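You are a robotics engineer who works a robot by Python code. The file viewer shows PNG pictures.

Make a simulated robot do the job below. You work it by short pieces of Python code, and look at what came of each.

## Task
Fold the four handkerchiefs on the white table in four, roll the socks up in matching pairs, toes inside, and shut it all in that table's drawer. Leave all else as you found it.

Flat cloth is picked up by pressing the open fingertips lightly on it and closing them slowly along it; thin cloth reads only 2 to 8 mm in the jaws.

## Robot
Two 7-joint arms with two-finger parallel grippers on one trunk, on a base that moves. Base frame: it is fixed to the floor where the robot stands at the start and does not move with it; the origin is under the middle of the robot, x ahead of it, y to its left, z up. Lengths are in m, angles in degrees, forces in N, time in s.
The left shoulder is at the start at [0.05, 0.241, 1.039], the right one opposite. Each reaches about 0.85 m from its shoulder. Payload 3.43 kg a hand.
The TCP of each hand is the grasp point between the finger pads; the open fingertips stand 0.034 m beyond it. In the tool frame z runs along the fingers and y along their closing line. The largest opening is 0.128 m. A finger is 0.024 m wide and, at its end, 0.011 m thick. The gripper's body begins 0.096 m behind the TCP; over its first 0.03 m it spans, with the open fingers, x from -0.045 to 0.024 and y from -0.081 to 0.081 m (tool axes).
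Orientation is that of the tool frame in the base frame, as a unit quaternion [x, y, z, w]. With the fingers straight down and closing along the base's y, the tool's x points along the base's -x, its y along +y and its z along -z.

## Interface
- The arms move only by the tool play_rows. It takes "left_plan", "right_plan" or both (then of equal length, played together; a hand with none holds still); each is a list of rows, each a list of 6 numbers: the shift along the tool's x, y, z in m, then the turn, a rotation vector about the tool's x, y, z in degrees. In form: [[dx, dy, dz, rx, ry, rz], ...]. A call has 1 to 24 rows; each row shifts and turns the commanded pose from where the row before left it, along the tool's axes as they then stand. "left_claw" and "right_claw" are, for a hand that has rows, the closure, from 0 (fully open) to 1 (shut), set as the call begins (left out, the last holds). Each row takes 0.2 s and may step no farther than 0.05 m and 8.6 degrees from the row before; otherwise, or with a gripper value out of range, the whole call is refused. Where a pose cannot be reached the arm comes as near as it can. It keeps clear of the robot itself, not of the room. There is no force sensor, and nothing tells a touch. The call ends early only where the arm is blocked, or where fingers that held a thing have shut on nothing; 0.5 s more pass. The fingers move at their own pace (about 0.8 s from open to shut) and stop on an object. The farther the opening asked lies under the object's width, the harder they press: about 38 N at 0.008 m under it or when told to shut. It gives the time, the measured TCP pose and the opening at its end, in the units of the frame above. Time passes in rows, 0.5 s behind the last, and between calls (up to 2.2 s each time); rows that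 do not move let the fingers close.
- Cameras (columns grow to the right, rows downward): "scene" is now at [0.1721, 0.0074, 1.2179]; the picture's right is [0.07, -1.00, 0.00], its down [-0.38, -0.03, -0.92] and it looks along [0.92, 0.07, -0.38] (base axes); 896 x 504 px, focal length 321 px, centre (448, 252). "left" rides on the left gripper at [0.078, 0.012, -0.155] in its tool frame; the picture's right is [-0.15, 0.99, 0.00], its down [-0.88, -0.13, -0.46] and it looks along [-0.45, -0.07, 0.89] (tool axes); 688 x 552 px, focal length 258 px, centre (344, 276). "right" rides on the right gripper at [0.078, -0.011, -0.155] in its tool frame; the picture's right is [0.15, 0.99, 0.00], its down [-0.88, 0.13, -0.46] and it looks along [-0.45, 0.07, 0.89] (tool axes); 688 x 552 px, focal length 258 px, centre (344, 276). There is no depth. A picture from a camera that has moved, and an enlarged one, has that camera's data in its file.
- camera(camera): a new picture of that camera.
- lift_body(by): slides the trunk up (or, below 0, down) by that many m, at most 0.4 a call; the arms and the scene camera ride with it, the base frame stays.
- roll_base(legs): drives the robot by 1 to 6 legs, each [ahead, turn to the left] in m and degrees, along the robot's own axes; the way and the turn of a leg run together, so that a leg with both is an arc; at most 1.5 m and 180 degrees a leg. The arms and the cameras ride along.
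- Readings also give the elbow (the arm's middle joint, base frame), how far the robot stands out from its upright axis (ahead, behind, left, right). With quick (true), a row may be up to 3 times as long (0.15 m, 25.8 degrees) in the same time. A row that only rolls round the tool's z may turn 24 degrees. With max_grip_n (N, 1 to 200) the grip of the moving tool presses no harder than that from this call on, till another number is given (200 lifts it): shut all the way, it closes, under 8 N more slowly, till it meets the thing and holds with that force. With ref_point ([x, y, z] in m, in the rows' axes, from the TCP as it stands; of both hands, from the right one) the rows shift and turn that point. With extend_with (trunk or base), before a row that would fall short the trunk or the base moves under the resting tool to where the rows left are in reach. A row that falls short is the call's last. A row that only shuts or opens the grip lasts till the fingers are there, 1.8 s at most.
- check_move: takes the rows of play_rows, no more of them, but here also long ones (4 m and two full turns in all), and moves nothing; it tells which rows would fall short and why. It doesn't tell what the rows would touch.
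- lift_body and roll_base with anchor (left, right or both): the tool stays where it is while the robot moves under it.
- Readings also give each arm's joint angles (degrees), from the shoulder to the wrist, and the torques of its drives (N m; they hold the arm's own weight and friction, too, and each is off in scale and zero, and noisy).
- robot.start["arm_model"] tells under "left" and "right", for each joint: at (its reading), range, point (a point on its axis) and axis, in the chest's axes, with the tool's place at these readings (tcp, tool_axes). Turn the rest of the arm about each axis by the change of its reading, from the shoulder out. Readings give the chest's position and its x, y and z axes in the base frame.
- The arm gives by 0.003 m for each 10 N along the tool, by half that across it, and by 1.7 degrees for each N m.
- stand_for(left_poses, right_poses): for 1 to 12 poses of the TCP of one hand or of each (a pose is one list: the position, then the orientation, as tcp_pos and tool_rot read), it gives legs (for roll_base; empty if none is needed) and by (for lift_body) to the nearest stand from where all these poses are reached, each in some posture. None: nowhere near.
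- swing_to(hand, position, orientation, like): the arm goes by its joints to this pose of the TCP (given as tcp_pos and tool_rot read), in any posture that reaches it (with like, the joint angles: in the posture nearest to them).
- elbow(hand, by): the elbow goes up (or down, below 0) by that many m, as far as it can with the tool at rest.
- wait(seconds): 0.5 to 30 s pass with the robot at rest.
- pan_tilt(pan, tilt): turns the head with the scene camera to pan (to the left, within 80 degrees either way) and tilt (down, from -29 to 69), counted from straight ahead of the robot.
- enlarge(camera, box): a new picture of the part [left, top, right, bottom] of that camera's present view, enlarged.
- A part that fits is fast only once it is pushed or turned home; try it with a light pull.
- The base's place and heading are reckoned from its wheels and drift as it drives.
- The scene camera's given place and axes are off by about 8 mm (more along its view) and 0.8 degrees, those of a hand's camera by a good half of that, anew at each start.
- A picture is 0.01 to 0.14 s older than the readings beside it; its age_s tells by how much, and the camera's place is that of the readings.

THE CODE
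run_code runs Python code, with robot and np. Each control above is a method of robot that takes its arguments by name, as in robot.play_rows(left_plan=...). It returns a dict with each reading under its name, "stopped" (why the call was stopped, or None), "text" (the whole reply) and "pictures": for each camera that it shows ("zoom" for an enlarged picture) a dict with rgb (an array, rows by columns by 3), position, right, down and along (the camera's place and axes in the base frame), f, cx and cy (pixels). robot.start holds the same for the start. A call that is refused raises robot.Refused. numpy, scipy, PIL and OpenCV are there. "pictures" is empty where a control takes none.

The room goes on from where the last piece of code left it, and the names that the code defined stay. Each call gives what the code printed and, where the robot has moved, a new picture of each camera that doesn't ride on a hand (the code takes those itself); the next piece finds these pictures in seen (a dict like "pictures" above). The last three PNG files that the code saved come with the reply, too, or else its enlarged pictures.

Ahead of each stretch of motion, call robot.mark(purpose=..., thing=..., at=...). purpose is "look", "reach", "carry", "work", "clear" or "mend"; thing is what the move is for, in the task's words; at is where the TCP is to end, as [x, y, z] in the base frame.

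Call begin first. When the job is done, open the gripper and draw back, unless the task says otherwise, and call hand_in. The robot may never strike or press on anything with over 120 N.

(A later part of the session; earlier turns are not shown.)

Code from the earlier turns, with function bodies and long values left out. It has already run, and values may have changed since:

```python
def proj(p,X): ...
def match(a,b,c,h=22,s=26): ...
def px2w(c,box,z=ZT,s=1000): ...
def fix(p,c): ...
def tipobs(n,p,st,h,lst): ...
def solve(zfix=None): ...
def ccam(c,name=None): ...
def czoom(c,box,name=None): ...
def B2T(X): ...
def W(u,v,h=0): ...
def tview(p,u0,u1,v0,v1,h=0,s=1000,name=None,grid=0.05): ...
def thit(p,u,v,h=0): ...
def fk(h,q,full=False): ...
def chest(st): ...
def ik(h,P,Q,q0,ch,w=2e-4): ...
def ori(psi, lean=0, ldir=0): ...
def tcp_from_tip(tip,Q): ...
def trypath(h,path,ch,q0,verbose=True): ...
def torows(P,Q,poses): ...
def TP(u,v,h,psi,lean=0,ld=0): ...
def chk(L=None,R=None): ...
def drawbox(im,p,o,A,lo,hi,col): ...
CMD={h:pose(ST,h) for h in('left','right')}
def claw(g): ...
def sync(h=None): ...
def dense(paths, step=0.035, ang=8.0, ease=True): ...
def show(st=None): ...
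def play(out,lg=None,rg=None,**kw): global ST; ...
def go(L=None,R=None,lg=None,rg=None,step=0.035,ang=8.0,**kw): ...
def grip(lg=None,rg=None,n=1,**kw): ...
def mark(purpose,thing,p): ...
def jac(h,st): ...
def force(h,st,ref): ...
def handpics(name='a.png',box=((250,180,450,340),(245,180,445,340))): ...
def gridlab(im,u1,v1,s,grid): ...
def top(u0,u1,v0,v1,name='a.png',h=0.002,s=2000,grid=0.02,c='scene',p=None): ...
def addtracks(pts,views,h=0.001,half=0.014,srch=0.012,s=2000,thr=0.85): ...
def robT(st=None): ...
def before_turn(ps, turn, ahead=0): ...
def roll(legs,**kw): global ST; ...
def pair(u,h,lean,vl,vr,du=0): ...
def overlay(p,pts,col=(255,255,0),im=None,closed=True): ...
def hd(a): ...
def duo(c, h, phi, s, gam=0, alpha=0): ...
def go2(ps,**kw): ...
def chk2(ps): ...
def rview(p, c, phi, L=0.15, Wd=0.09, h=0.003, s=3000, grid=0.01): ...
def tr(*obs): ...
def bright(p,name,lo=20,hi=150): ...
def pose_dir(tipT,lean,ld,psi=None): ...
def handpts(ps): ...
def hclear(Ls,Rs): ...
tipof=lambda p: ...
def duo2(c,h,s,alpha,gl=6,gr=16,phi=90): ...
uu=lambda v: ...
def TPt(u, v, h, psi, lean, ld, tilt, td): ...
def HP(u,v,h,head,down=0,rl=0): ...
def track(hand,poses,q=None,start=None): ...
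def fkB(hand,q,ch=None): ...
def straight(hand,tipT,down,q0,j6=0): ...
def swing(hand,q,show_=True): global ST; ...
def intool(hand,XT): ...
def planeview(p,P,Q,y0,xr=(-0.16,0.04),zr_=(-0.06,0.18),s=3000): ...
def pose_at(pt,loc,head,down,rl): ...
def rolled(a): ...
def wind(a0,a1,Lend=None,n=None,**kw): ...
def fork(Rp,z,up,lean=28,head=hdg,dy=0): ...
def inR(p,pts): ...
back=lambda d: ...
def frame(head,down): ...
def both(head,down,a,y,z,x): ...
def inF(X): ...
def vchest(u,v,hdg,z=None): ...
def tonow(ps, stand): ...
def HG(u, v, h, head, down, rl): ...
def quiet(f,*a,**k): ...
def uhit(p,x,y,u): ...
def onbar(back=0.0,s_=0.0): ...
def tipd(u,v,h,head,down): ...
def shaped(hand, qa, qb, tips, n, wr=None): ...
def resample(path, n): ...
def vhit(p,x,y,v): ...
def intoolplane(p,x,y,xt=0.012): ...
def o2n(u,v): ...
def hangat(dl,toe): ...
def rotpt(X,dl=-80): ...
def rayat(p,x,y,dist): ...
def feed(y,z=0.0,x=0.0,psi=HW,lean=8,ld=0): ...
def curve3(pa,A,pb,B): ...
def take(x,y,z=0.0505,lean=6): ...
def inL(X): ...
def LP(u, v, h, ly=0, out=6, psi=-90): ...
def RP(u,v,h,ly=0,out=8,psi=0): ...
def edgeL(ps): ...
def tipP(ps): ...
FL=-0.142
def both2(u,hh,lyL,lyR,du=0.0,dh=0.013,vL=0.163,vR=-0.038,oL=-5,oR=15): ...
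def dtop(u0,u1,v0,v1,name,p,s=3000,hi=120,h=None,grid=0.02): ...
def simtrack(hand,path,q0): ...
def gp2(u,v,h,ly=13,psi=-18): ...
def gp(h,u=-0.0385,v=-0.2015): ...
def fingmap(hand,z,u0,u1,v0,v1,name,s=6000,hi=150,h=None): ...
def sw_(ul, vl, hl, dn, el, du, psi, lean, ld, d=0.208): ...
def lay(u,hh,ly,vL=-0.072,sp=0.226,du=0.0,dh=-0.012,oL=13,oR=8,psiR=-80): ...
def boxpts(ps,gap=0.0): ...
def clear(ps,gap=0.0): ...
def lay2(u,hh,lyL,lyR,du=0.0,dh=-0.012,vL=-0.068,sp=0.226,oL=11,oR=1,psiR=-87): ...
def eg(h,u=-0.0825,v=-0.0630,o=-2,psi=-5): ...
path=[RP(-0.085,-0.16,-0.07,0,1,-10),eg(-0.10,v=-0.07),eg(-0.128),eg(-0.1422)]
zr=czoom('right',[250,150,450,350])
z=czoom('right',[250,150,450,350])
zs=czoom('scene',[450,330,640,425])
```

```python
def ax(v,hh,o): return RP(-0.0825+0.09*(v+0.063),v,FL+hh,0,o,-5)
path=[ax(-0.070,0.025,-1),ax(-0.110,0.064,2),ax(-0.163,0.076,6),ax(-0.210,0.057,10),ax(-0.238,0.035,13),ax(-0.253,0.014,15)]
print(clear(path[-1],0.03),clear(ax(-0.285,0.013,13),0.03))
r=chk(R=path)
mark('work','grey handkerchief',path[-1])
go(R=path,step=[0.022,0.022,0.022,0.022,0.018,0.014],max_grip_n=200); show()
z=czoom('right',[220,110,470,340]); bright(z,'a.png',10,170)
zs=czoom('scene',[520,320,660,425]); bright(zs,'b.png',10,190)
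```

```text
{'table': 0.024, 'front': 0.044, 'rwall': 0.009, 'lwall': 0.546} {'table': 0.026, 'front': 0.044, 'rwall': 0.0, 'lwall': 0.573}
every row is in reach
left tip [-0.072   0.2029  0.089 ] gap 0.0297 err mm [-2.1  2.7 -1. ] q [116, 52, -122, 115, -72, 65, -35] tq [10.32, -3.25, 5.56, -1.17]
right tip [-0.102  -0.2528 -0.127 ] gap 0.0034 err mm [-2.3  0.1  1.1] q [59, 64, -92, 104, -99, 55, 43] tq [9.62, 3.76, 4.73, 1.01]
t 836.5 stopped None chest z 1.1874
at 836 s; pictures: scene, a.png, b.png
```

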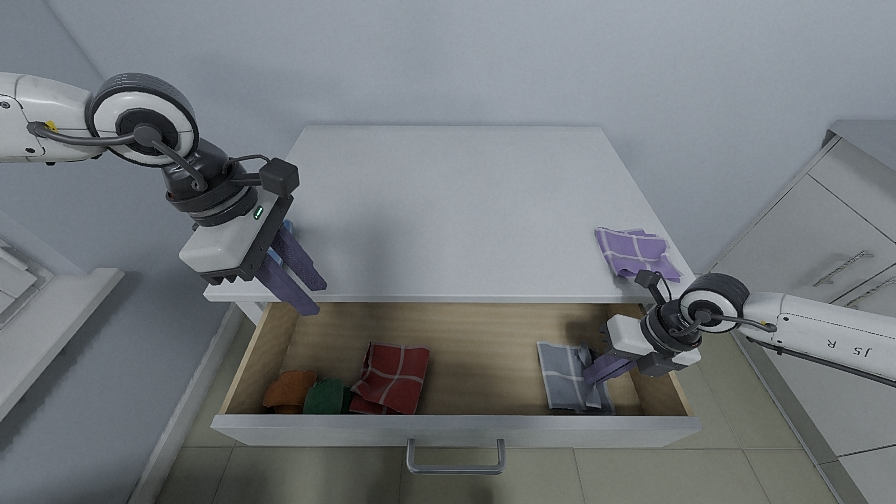

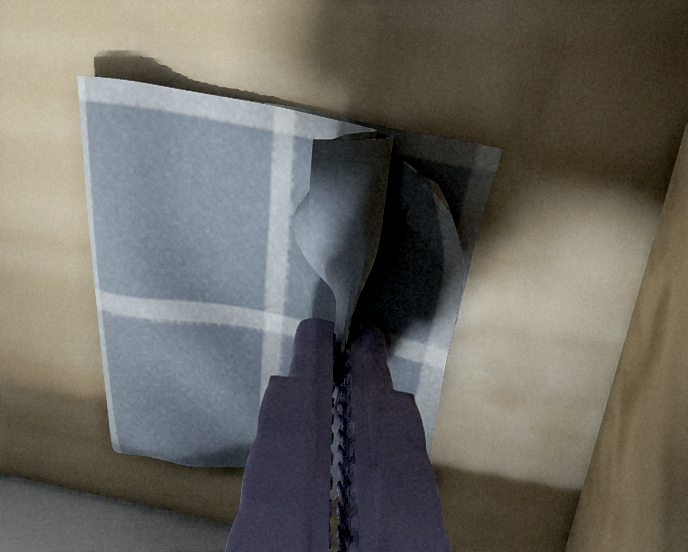

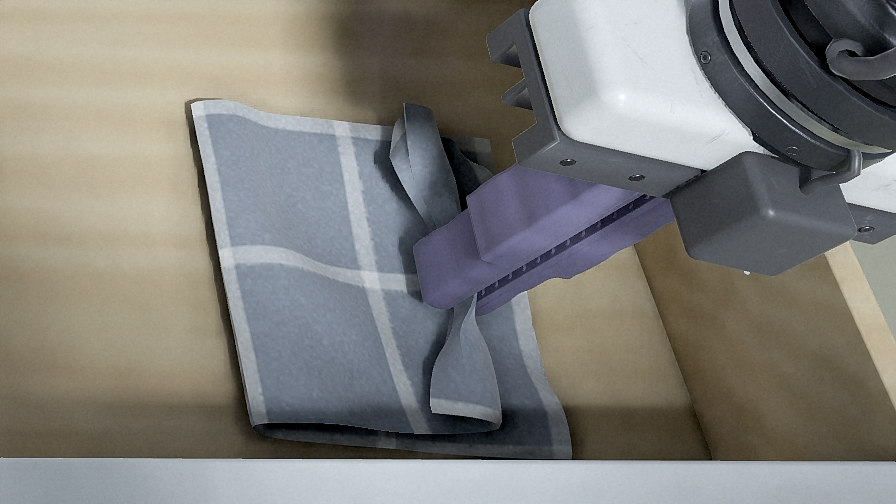

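```python
path=[ax(-0.254,0.014,14),ax(-0.259,0.0135,12),ax(-0.266,0.013,10),ax(-0.274,0.012,7),ax(-0.281,0.0115,5),ax(-0.286,0.011,3)]
print([clear(p,0.026)['rwall'] for p in path])
r=chk(R=path)
mark('work','grey handkerchief',path[-1])
play({'right':path},rg=0.026); show()
z=czoom('right',[180,110,430,340]); bright(z,'a.png',10,170)
zs=czoom('scene',[520,320,660,425]); bright(zs,'b.png',10,190)
```

```text
[0.011, 0.014, 0.017, 0.017, 0.013, 0.012]
every row is in reach
left tip [-0.072   0.2029  0.0889] gap 0.0297 err mm [-2.1  2.7 -1.1] q [116, 52, -122, 115, -72, 64, -35] tq [10.29, -2.57, 5.39, -0.99]
right tip [-0.1045 -0.286  -0.1293] gap 0.0263 err mm [-1.9 -0.1  1.7] q [63, 63, -97, 106, -110, 62, 53] tq [10.47, 2.98, 5.2, 1.49]
t 838.1 stopped None chest z 1.1879
at 838 s; pictures: scene, a.png, b.png
```

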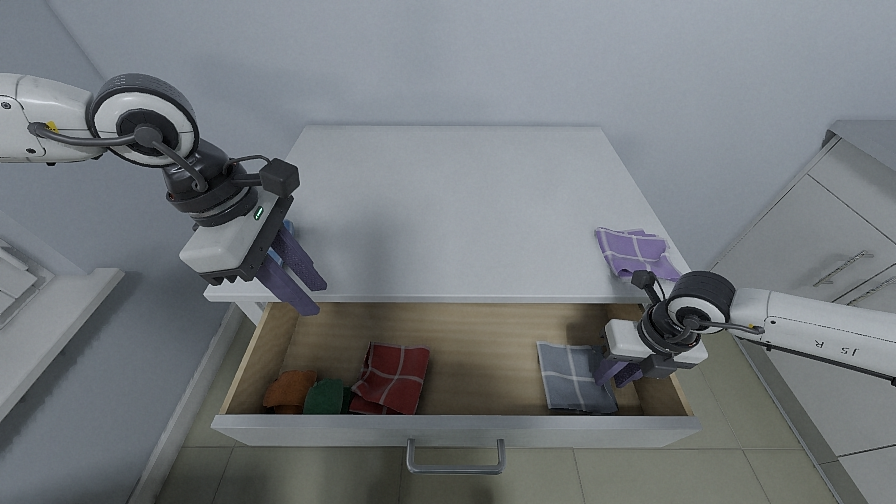

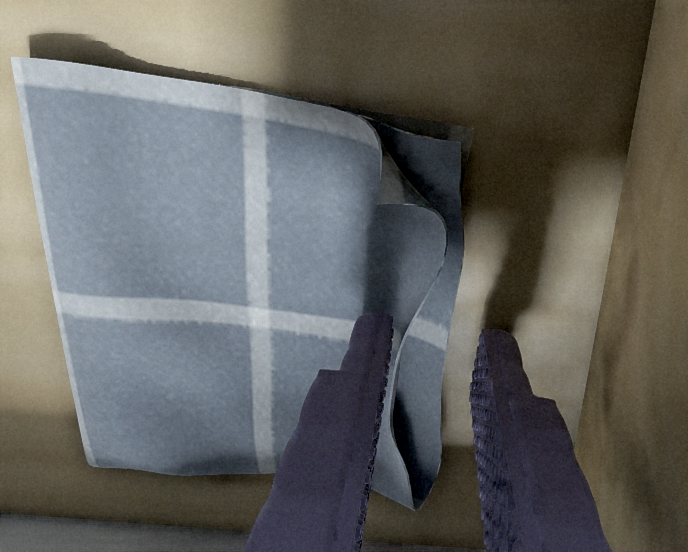

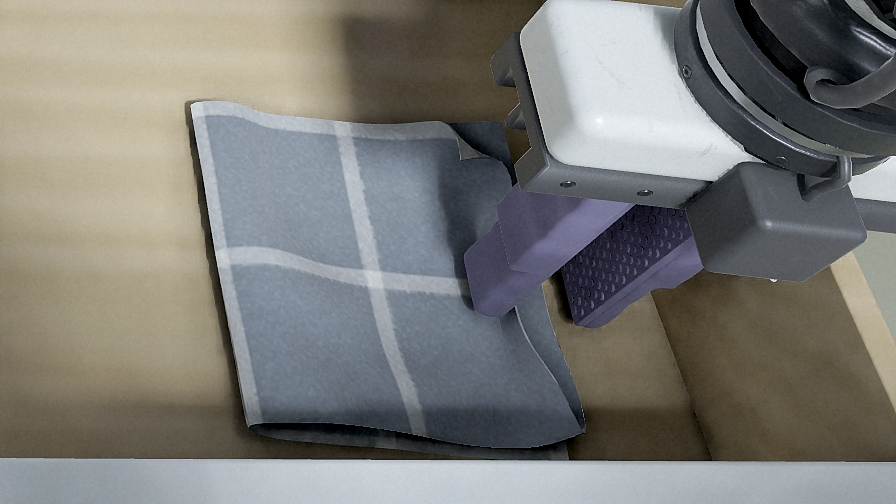

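```python
ps=ccam('scene'); print(np.round(thit(ps,500,304,FL),3))
pl=ccam('left'); bright(pl,'a.png',5,200)
z=czoom('scene',[280,290,640,345]); bright(z,'b.png',5,200)
def sl(u,v,h,ly): return TP(u,v,h,0,ly,0)
for u,ly in((-0.10,20),(-0.04,24),(0.0,28),(0.02,30),(0.03,32)): print(u,clear(sl(u,-0.225,FL+0.008,ly),0.06))
```

```text
[ 0.069 -0.104 -0.142]
-0.1 {'table': 0.081, 'front': 0.008, 'rwall': 0.033, 'lwall': 0.483}
-0.04 {'table': 0.06, 'front': 0.024, 'rwall': 0.033, 'lwall': 0.483}
0.0 {'table': 0.031, 'front': 0.047, 'rwall': 0.033, 'lwall': 0.483}
0.02 {'table': 0.017, 'front': 0.058, 'rwall': 0.033, 'lwall': 0.483}
0.03 {'table': 0.013, 'front': 0.06, 'rwall': 0.033, 'lwall': 0.483}
at 838 s; pictures: a.png, b.png
```

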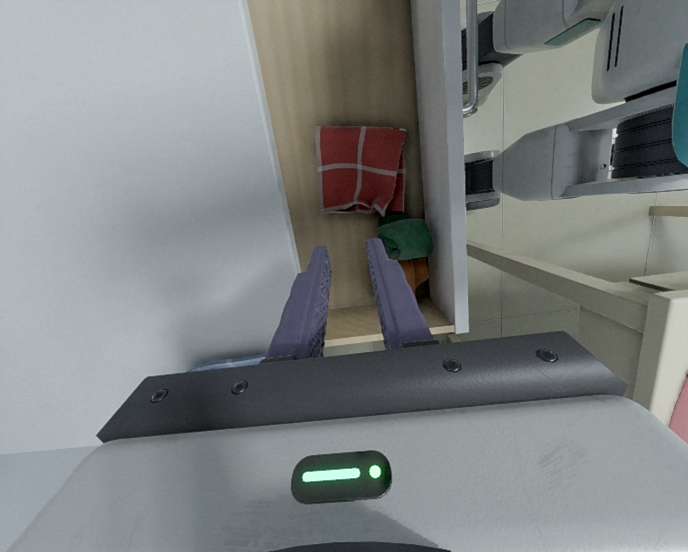

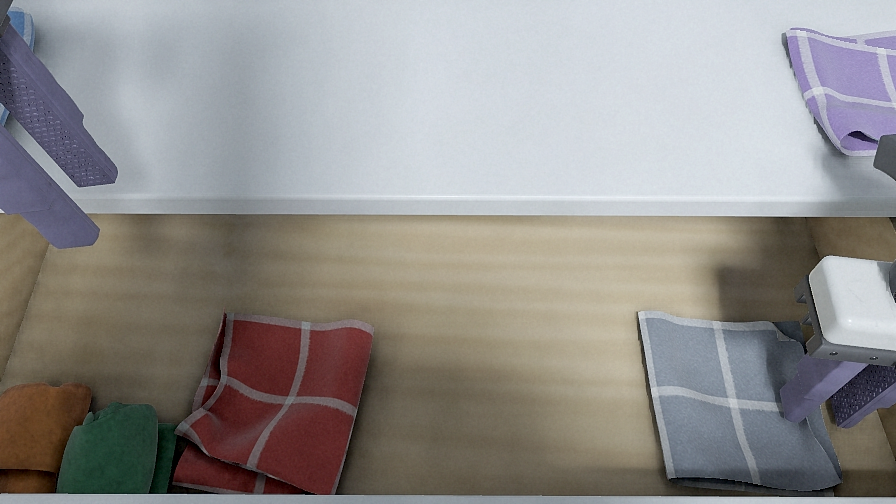

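```python
path=[RP(-0.085,-0.287,FL+0.0105,2,2,-5),RP(-0.062,-0.290,FL+0.010,6,1,-5),RP(-0.042,-0.294,FL+0.0105,10,0,-5),RP(-0.042,-0.292,FL+0.035,12,0,-4),RP(-0.075,-0.255,FL+0.055,15,0,-2)]
print([clear(p,0.022) for p in path])
r=chk(R=path)
mark('work','grey handkerchief',path[2])
go(R=path,rg=0.022,step=[0.012,0.012,0.012,0.02,0.03]); show()
z=czoom('right',[220,130,470,340]); bright(z,'a.png',10,170)
zs=czoom('scene',[520,320,660,425]); bright(zs,'b.png',10,190)
```

```text
[{'table': 0.039, 'front': 0.058, 'rwall': 0.014, 'lwall': 0.547}, {'table': 0.039, 'front': 0.064, 'rwall': 0.013, 'lwall': 0.547}, {'table': 0.028, 'front': 0.066, 'rwall': 0.011, 'lwall': 0.549}, {'table': 0.035, 'front': 0.079, 'rwall': 0.013, 'lwall': 0.549}, {'table': 0.067, 'front': 0.067, 'rwall': 0.051, 'lwall': 0.515}]
every row is in reach
left tip [-0.0719  0.2029  0.0889] gap 0.0297 err mm [-2.   2.7 -1.1] q [116, 52, -122, 115, -72, 64, -35] tq [10.29, -2.81, 5.35, -0.77]
right tip [-0.0772 -0.2553 -0.0854] gap 0.0224 err mm [-2.4 -0.3  1.6] q [64, 64, -96, 121, -131, 65, 70] tq [9.72, 2.7, 4.7, 2.15]
t 840.2 stopped None chest z 1.188
at 840 s; pictures: scene, a.png, b.png
```

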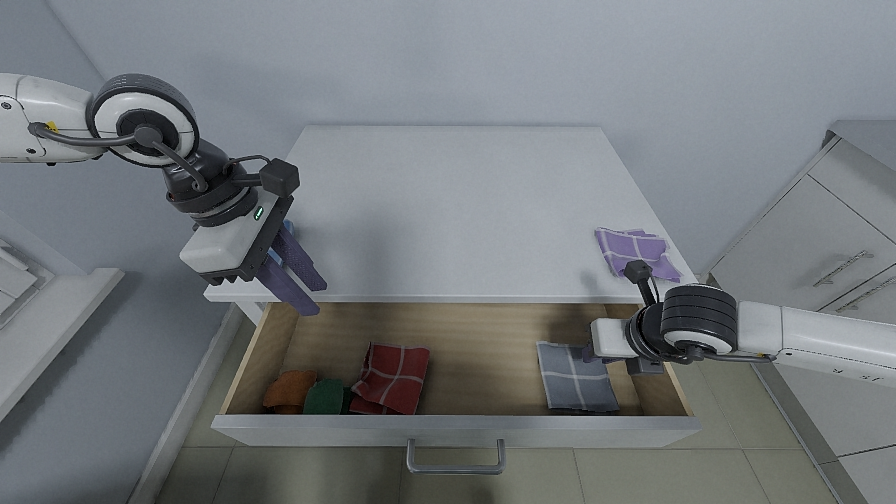

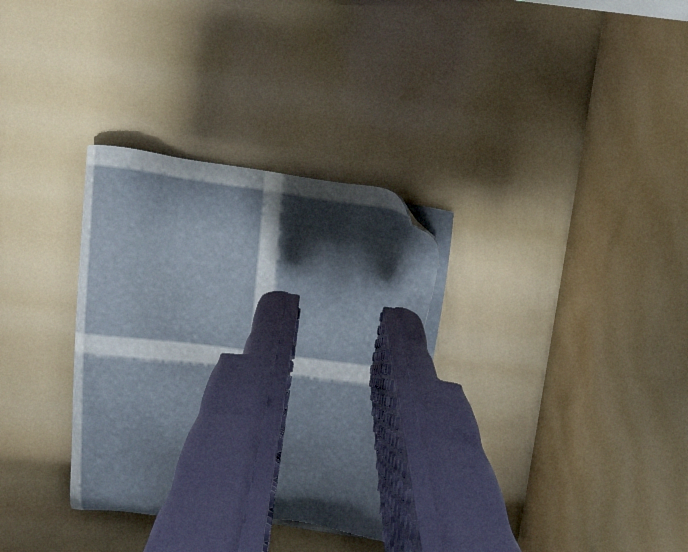

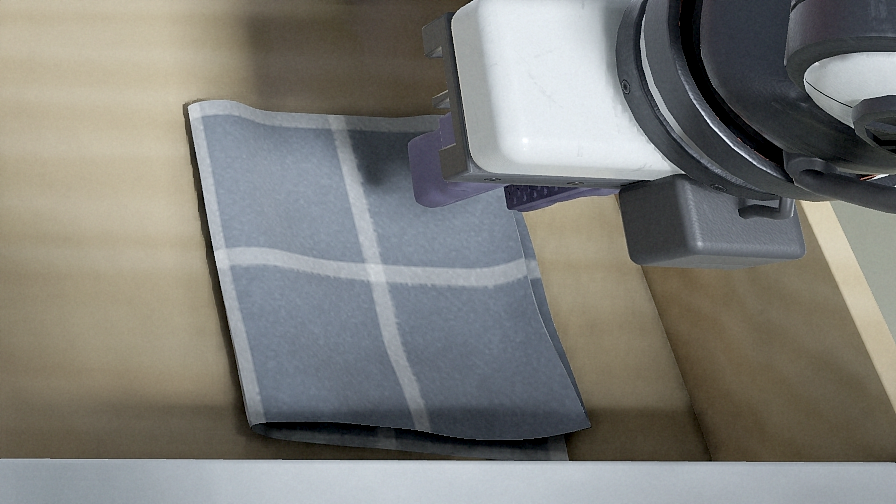

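```python
def sl(u,v,hh,ly): return TP(u,v,-0.1398+0.012*np.sin(np.radians(ly))+hh,0,ly,0)
path=[sl(-0.086,-0.232,0.018,20),sl(-0.086,-0.230,0,21)]
path2=[sl(-0.03,-0.236,0,25),sl(0.022,-0.242,0,30)]
print([clear(p,0.04) for p in path+path2])
r=chk(R=path+path2)
mark('carry','grey handkerchief',path2[-1])
go(R=path,rg=0.04,step=[0.02,0.008]); show()
go(R=path2,step=0.014); show()
z=czoom('right',[200,150,480,380]); bright(z,'a.png',10,170)
zs=czoom('scene',[500,280,660,400]); bright(zs,'b.png',10,190)
```

```text
[{'table': 0.086, 'front': 0.028, 'rwall': 0.032, 'lwall': 0.49}, {'table': 0.073, 'front': 0.018, 'rwall': 0.028, 'lwall': 0.488}, {'table': 0.053, 'front': 0.03, 'rwall': 0.022, 'lwall': 0.494}, {'table': 0.015, 'front': 0.06, 'rwall': 0.016, 'lwall': 0.5}]
every row is in reach
left tip [-0.0722  0.2029  0.0889] gap 0.0297 err mm [-2.3  2.7 -1.1] q [116, 52, -122, 115, -72, 64, -35] tq [10.42, -2.65, 5.57, -1.19]
right tip [-0.0883 -0.2297 -0.1334] gap 0.0392 err mm [-2.4  0.1  2.1] q [54, 59, -99, 120, -151, 62, 80] tq [7.95, 2.3, 3.73, 2.3]
t 842.0 stopped None chest z 1.188
left tip [-0.0723  0.2028  0.0888] gap 0.0297 err mm [-2.4  2.6 -1.2] q [116, 52, -122, 115, -72, 65, -35] tq [10.93, -2.07, 6.03, -1.04]
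right tip [ 0.0195 -0.2422 -0.1319] gap 0.0395 err mm [-2.3 -0.3  2. ] q [58, 53, -97, 105, -152, 53, 77] tq [10.74, 2.18, 4.64, 1.29]
t 844.1 stopped None chest z 1.1871
at 844 s; pictures: scene, a.png, b.png
```

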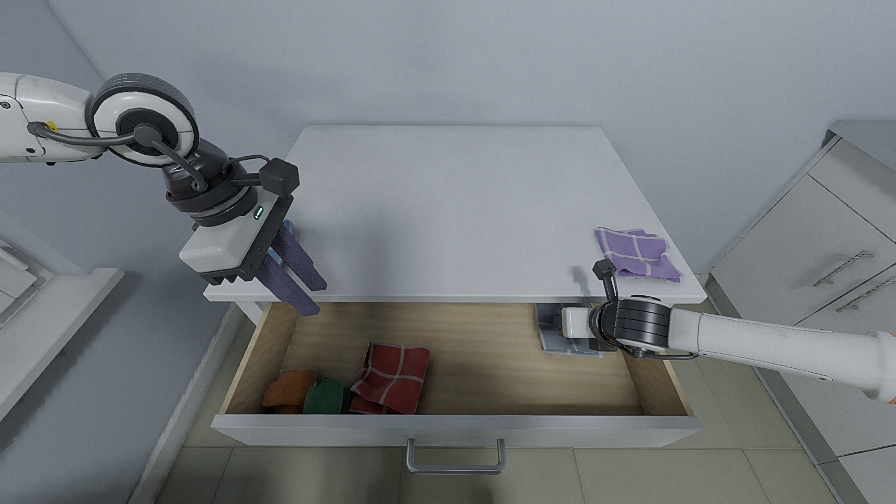

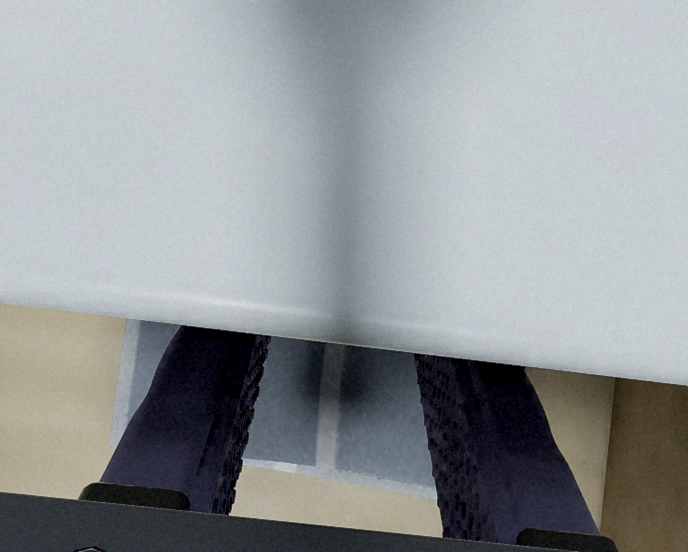

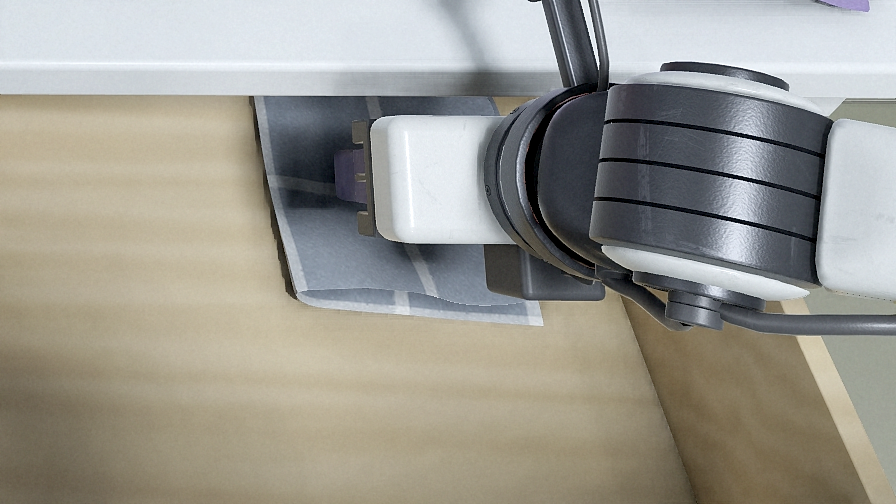

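```python
path=[TP(0.005,-0.242,-0.108,0,29,0),TP(-0.05,-0.25,-0.045,0,22,0),TP(-0.055,-0.29,0.045,0,12,0),TP(0.02,-0.35,0.075,0,4,0),TP(0.075,-0.385,0.07,0,0,0)]
o=dense({'right':[CMD['right']]+path},0.015,4)['right']; print(min(min(clear(p,0.04).values()) for p in o))
r=chk(R=path)
mark('reach','purple handkerchief',TP(0.10,-0.415,0.004,0))
go(R=path,step=[0.02,0.035,0.045,0.045,0.035]); show()
pr=ccam('right'); zr=czoom('right',[190,90,450,330]); bright(zr,'a.png',20,220)
zs=czoom('scene',[580,210,720,300]); bright(zs,'b.png',20,220)
dtop(-0.01,0.21,-0.47,-0.27,'c.png',zr,s=4000,hi=230,h=0.006)
```

```text
0.015
every row is in reach
left tip [-0.072   0.2029  0.0891] gap 0.0297 err mm [-2.1  2.6 -0.9] q [116, 52, -122, 115, -72, 65, -35] tq [9.66, -2.57, 5.46, -1.15]
right tip [ 0.0719 -0.3849  0.072 ] gap 0.0395 err mm [-2.8 -0.4  2. ] q [87, 50, -86, 66, -92, 91, 16] tq [15.17, 0.21, 5.46, -0.15]
t 846.8 stopped None chest z 1.1872
at 847 s; pictures: scene, a.png, b.png, c.png
```

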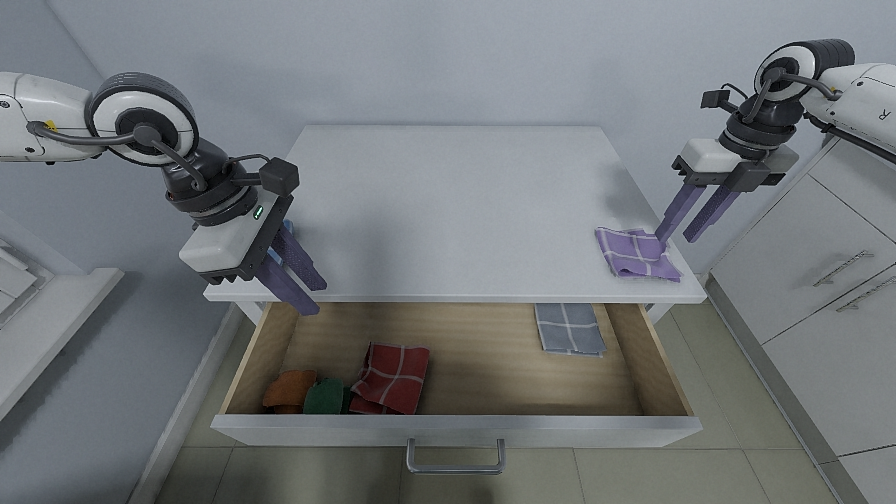

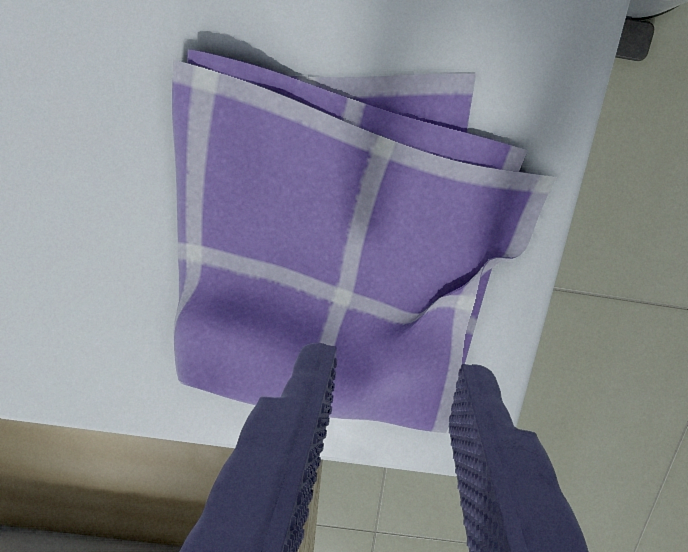

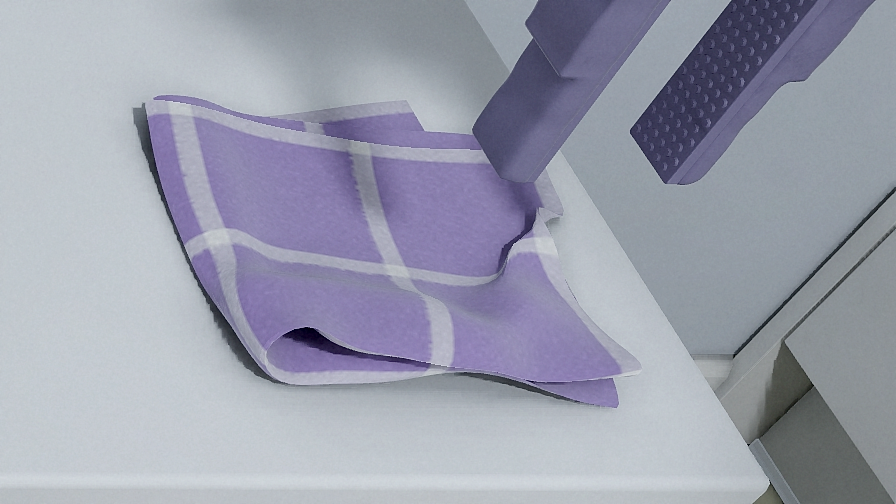

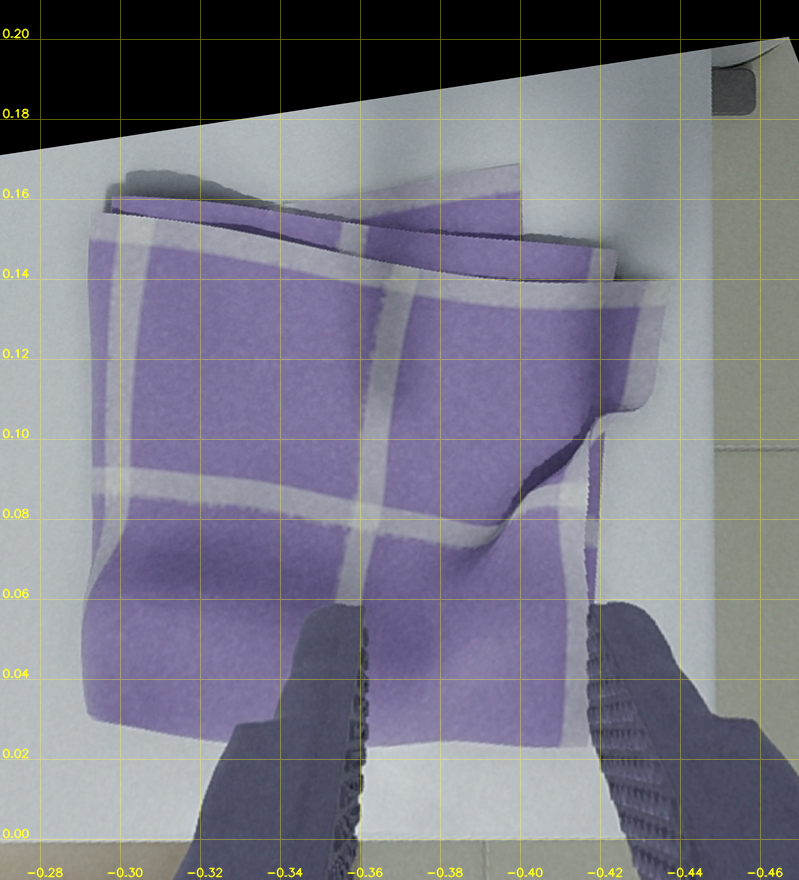

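```python
for xy in[(617,406),(640,370),(408,100),(285,382),(572,290)]: print(xy,np.round(thit(zs,*xy,0.002),4),np.round(thit(zs,*xy,0.008),4))
tr((zs,408,100),(zr,474,72)); tr((zs,148,103),(zr,174,62)); tr((zs,540,245),(zr,463,302))
z2=czoom('scene',[645,235,690,290]); bright(z2,'a.png',20,220)
z3=czoom('right',[330,170,410,290]); bright(z3,'b.png',20,220)
```

```text
(617, 406) [ 0.027 -0.412  0.002] [ 0.0226 -0.4067  0.008 ]
(640, 370) [ 0.042  -0.4267  0.002 ] [ 0.0374 -0.4212  0.008 ]
(408, 100) [ 0.17   -0.3996  0.002 ] [ 0.1638 -0.3944  0.008 ]
(285, 382) [ 0.0355 -0.3064  0.002 ] [ 0.031  -0.3024  0.008 ]
(572, 290) [ 0.0765 -0.4196  0.002 ] [ 0.0714 -0.4142  0.008 ]
[ 0.1697 -0.3996  0.0022] [[0.6, 0.2], [-0.4, -0.5]]
[ 0.1567 -0.2943  0.0114] [[1.6, 1.3], [-1.7, -2.0]]
[ 0.0886 -0.4105  0.0113] [[3.8, 0.8], [-1.9, -1.9]]
at 847 s; pictures: a.png, b.png
```

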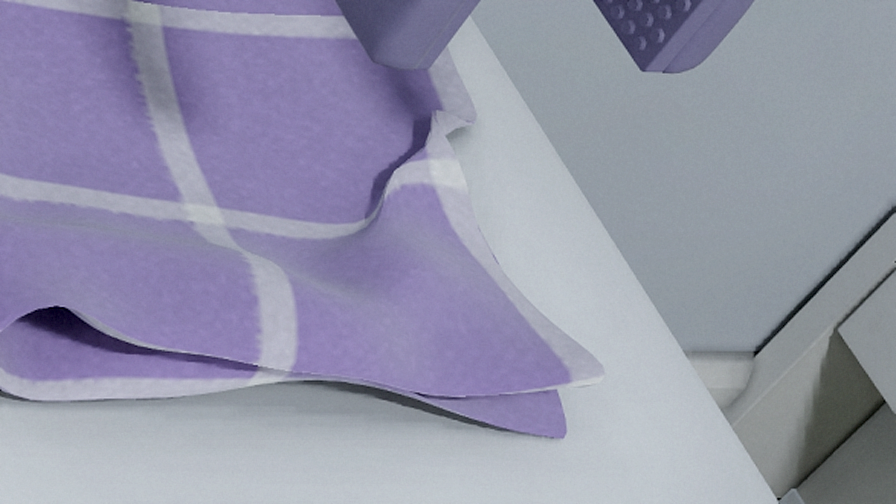

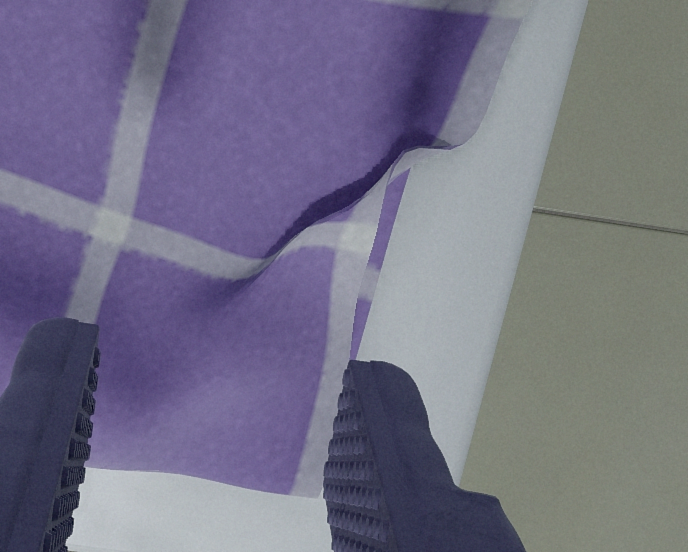

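```python
def pg(h): return RP(0.0845,-0.4025,h,0,2.3,0)
path=[RP(0.083,-0.400,0.03,0,2,0),pg(0.012),pg(0.0)]
r=chk(R=path)
go(R=path,rg=0.05,step=[0.025,0.015,0.006]); show()
zr=czoom('right',[220,130,440,330]); bright(zr,'b.png',20,220); fingmap('right',zr,0.01,0.18,-0.46,-0.29,'a.png',s=4500,hi=220,h=0.004)
zs=czoom('scene',[580,210,720,300]); bright(zs,'c.png',20,220)
```

```text
every row is in reach
left tip [-0.0723  0.2028  0.0892] gap 0.0297 err mm [-2.4  2.6 -0.8] q [116, 52, -122, 115, -72, 65, -35] tq [9.85, -3.25, 5.45, -1.29]
right tip [ 0.0819 -0.4025  0.0032] gap 0.0504 err mm [-2.6 -0.1  3.2] q [80, 48, -86, 57, -92, 83, 9] tq [13.65, 0.37, 4.46, -0.57]
t 848.1 stopped None chest z 1.1873
at 848 s; pictures: scene, b.png, a.png, c.png
```

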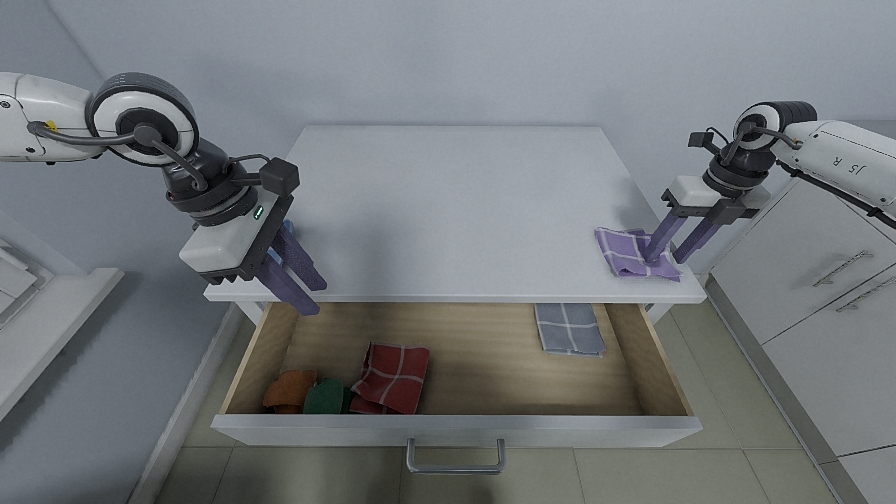

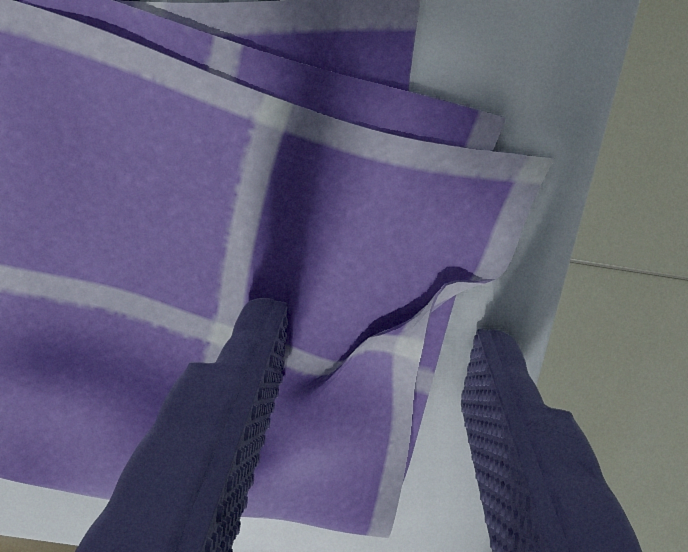

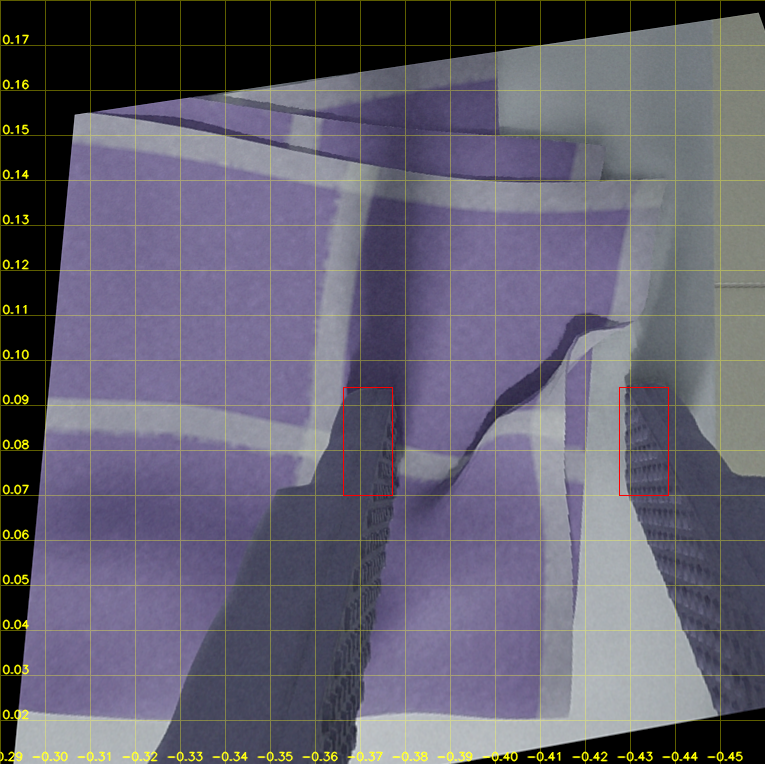

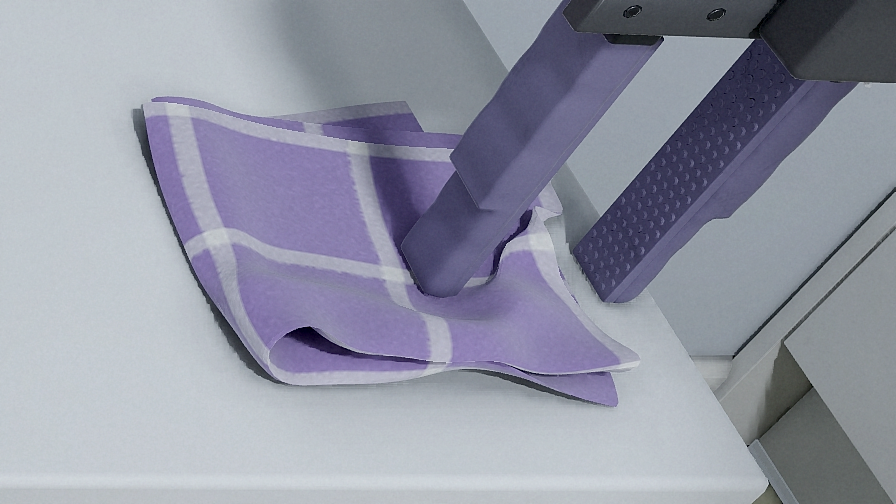

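```python
play({'right':[pg(-0.001)]}); grip(rg=0.0,n=1,max_grip_n=22); show()
zr=czoom('right',[220,110,460,330]); bright(zr,'a.png',20,220)
zs=czoom('scene',[590,210,730,300]); bright(zs,'b.png',20,220)
zl=czoom('scene',[645,235,700,290]); bright(zl,'c.png',20,220)
```

```text
left tip [-0.0724  0.2031  0.0891] gap 0.0297 err mm [-2.5  2.9 -0.9] q [116, 52, -122, 115, -72, 65, -35] tq [10.49, -2.57, 5.36, -1.11]
right tip [ 0.0834 -0.4006  0.0047] gap 0.0101 err mm [-1.3  1.7  5.7] q [80, 48, -86, 57, -91, 83, 9] tq [11.39, 1.31, 2.53, -0.78]
t 851.0 stopped None chest z 1.1872
at 851 s; pictures: scene, a.png, b.png, c.png
```

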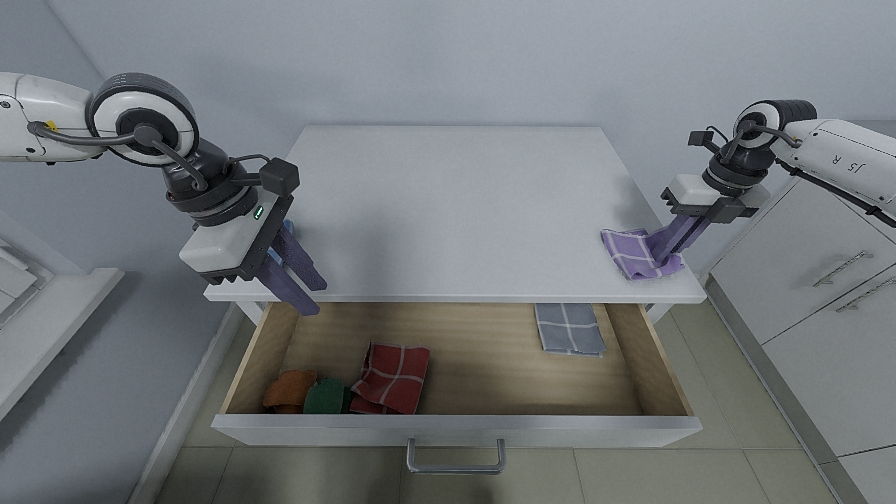

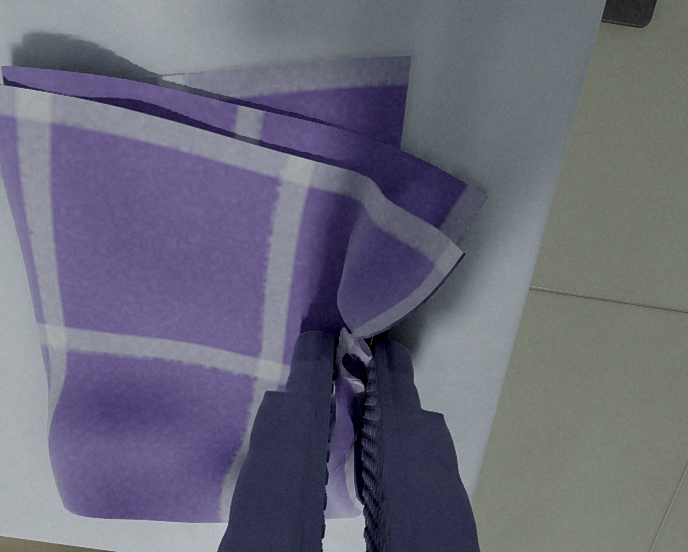

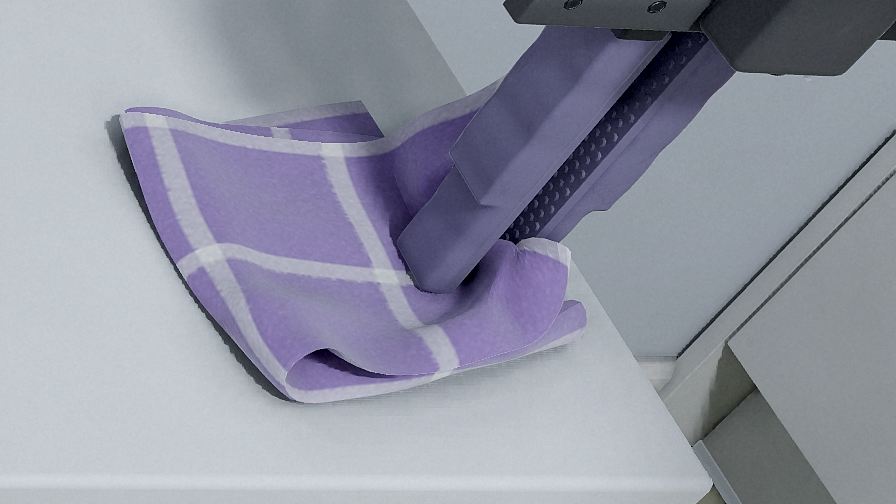

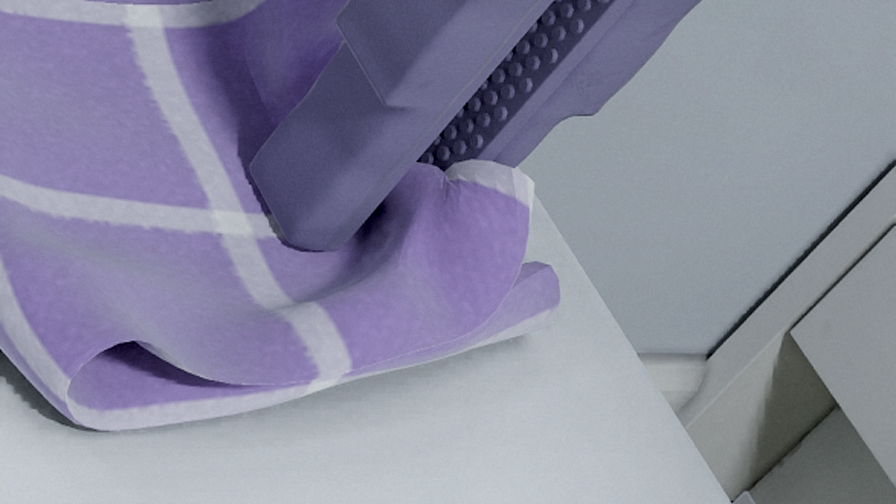

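```python
mark('carry','purple handkerchief',TP(-0.125,-0.25,-0.13,0))
play({'right':[pg(-0.001),pg(0.002),RP(0.0845,-0.400,0.012,0,2,0),RP(0.0845,-0.395,0.028,0,2,0),RP(0.0845,-0.388,0.042,0,2,0)]},rg=0.0,max_grip_n=200); show()
zr=czoom('right',[200,110,460,340]); bright(zr,'a.png',20,220)
zs=czoom('scene',[590,200,730,300]); bright(zs,'b.png',20,220)
pl=ccam('left'); print(proj(pl,W(0.085,-0.39,0.02)))
```

```text
left tip [-0.0719  0.2026  0.0891] gap 0.0297 err mm [-2.   2.4 -0.9] q [116, 52, -122, 115, -72, 65, -35] tq [10.26, -2.31, 5.25, -0.97]
right tip [ 0.082  -0.3885  0.0431] gap 0.0081 err mm [-2.5 -0.7  1.1] q [83, 49, -85, 61, -92, 87, 13] tq [15.98, 0.33, 5.11, -0.11]
t 852.8 stopped None chest z 1.1871
[-133.4673 -903.01  ]
at 853 s; pictures: scene, a.png, b.png
```

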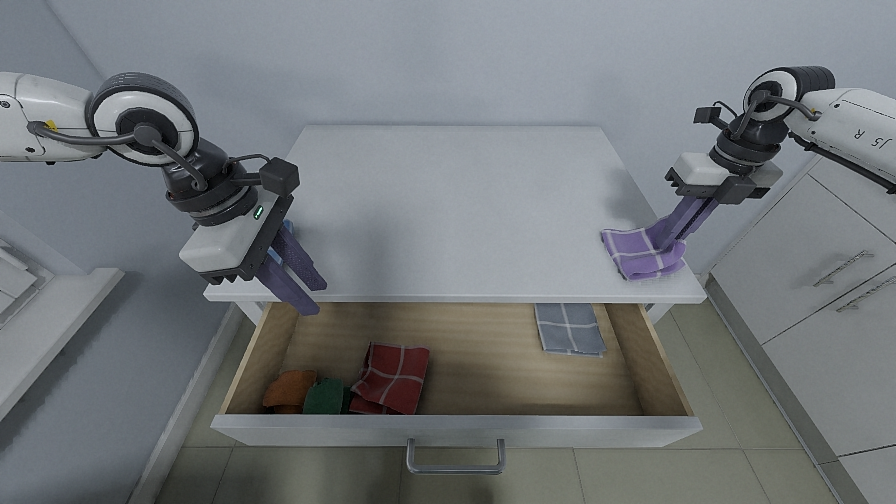

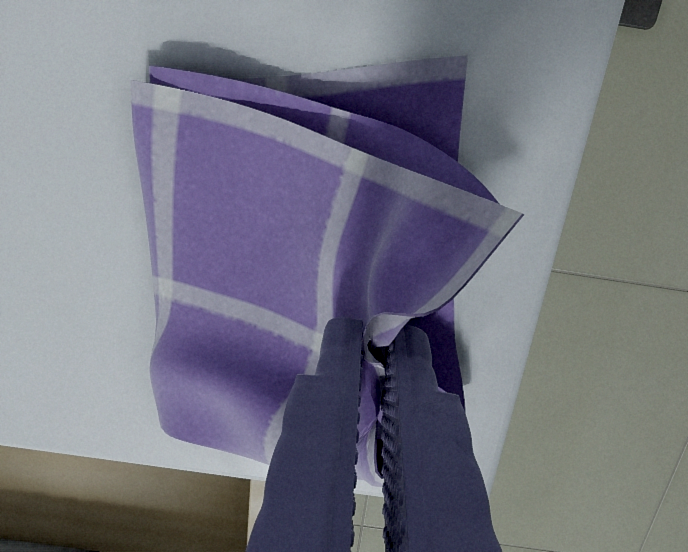

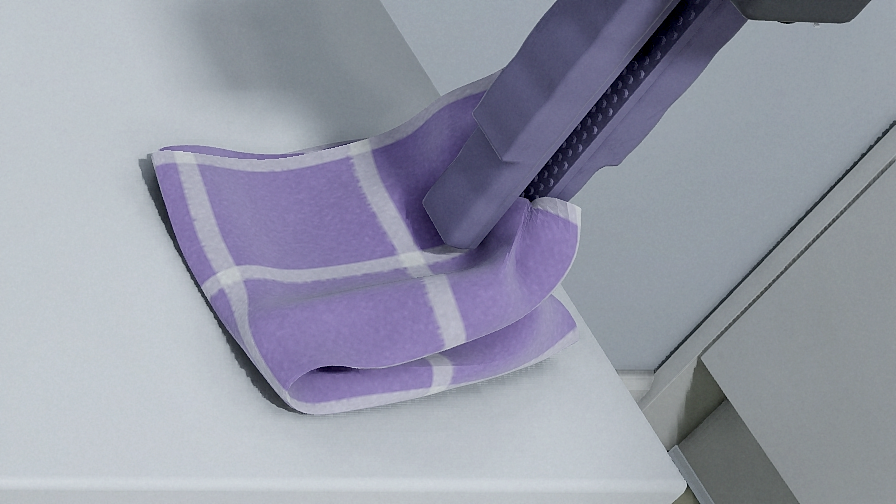

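```python
zr2=czoom('right',[330,140,420,300]); bright(zr2,'a.png',0,150)
zs2=czoom('scene',[650,225,700,280]); bright(zs2,'b.png',20,220)
dtop(-0.01,0.21,-0.47,-0.27,'c.png',zr,s=4000,hi=200,h=0.002)
```

```text
at 853 s; pictures: a.png, b.png, c.png
```

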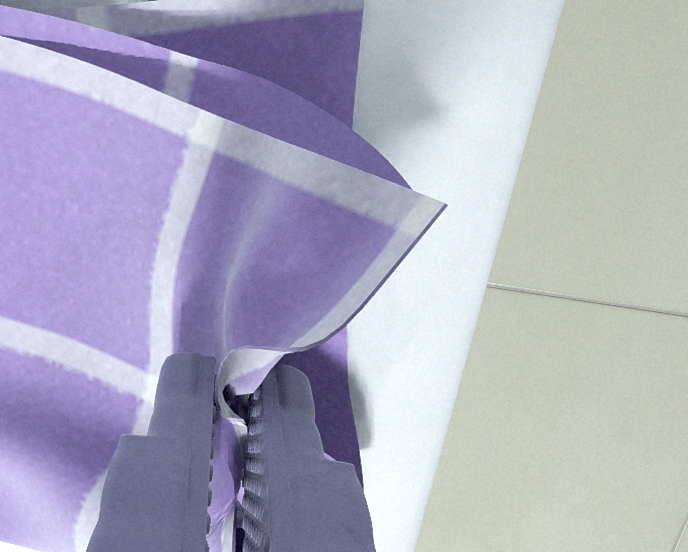

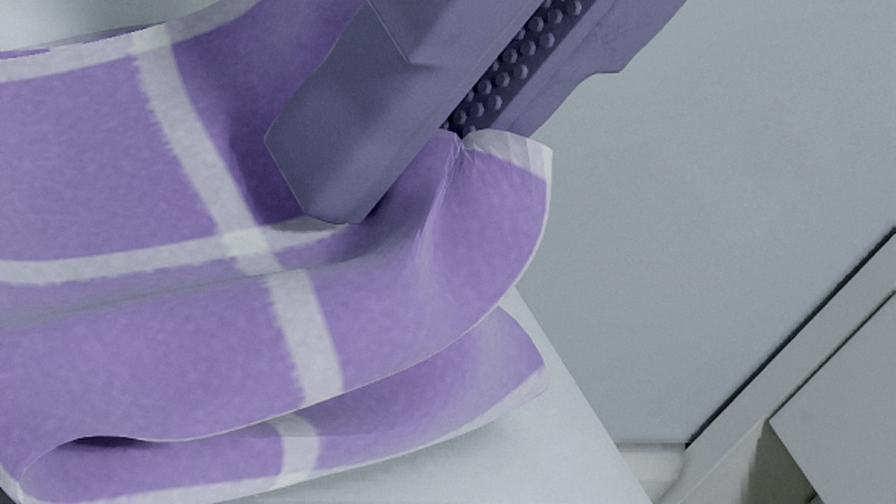

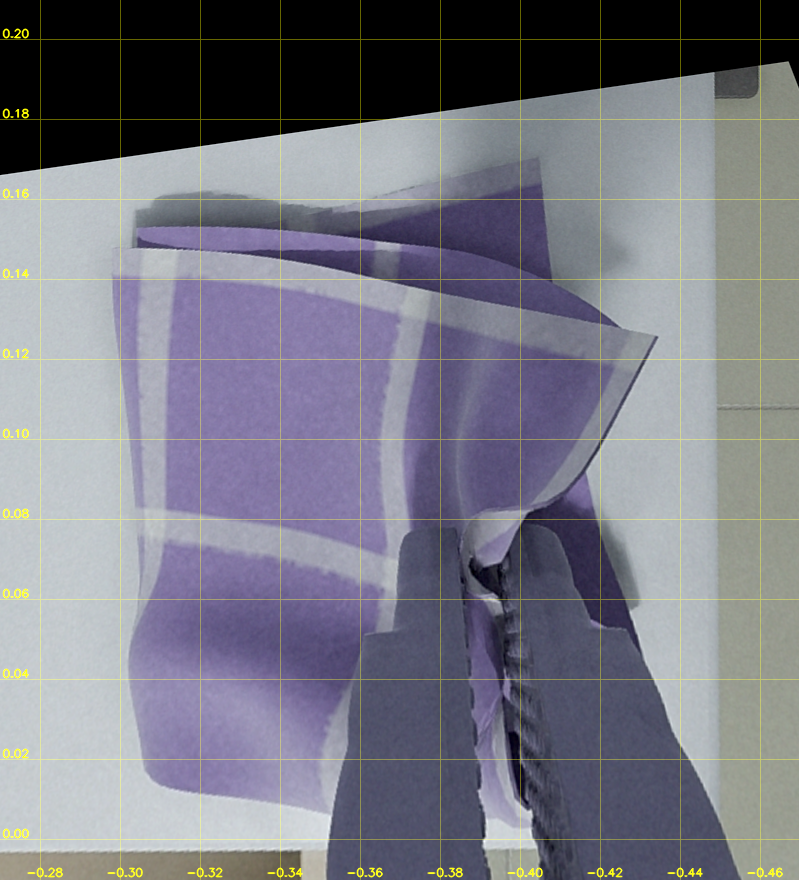

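```python
path=[RP(0.07,-0.365,0.048,0,2,0),RP(0.045,-0.325,0.03,0,2,-5)]
r=chk(R=path)
mark('mend','purple handkerchief',path[-1])
go(R=path,step=0.02); 
zr=czoom('right',[240,60,560,340]); bright(zr,'a.png',20,220)
zs=czoom('scene',[570,200,730,310]); bright(zs,'b.png',20,220)
dtop(-0.03,0.21,-0.47,-0.25,'c.png',zr,s=3500,hi=220,h=0.002); show()
```

```text
every row is in reach
left tip [-0.0719  0.2027  0.0889] gap 0.0297 err mm [-2.   2.5 -1.1] q [116, 52, -122, 115, -72, 65, -35] tq [10.31, -2.55, 5.47, -0.97]
right tip [ 0.0421 -0.3254  0.0312] gap 0.0081 err mm [-3.  -0.7  1.2] q [81, 53, -85, 81, -93, 86, 33] tq [13.72, 0.43, 5.68, 0.38]
t 854.2 stopped None chest z 1.1872
at 854 s; pictures: scene, a.png, b.png, c.png
```

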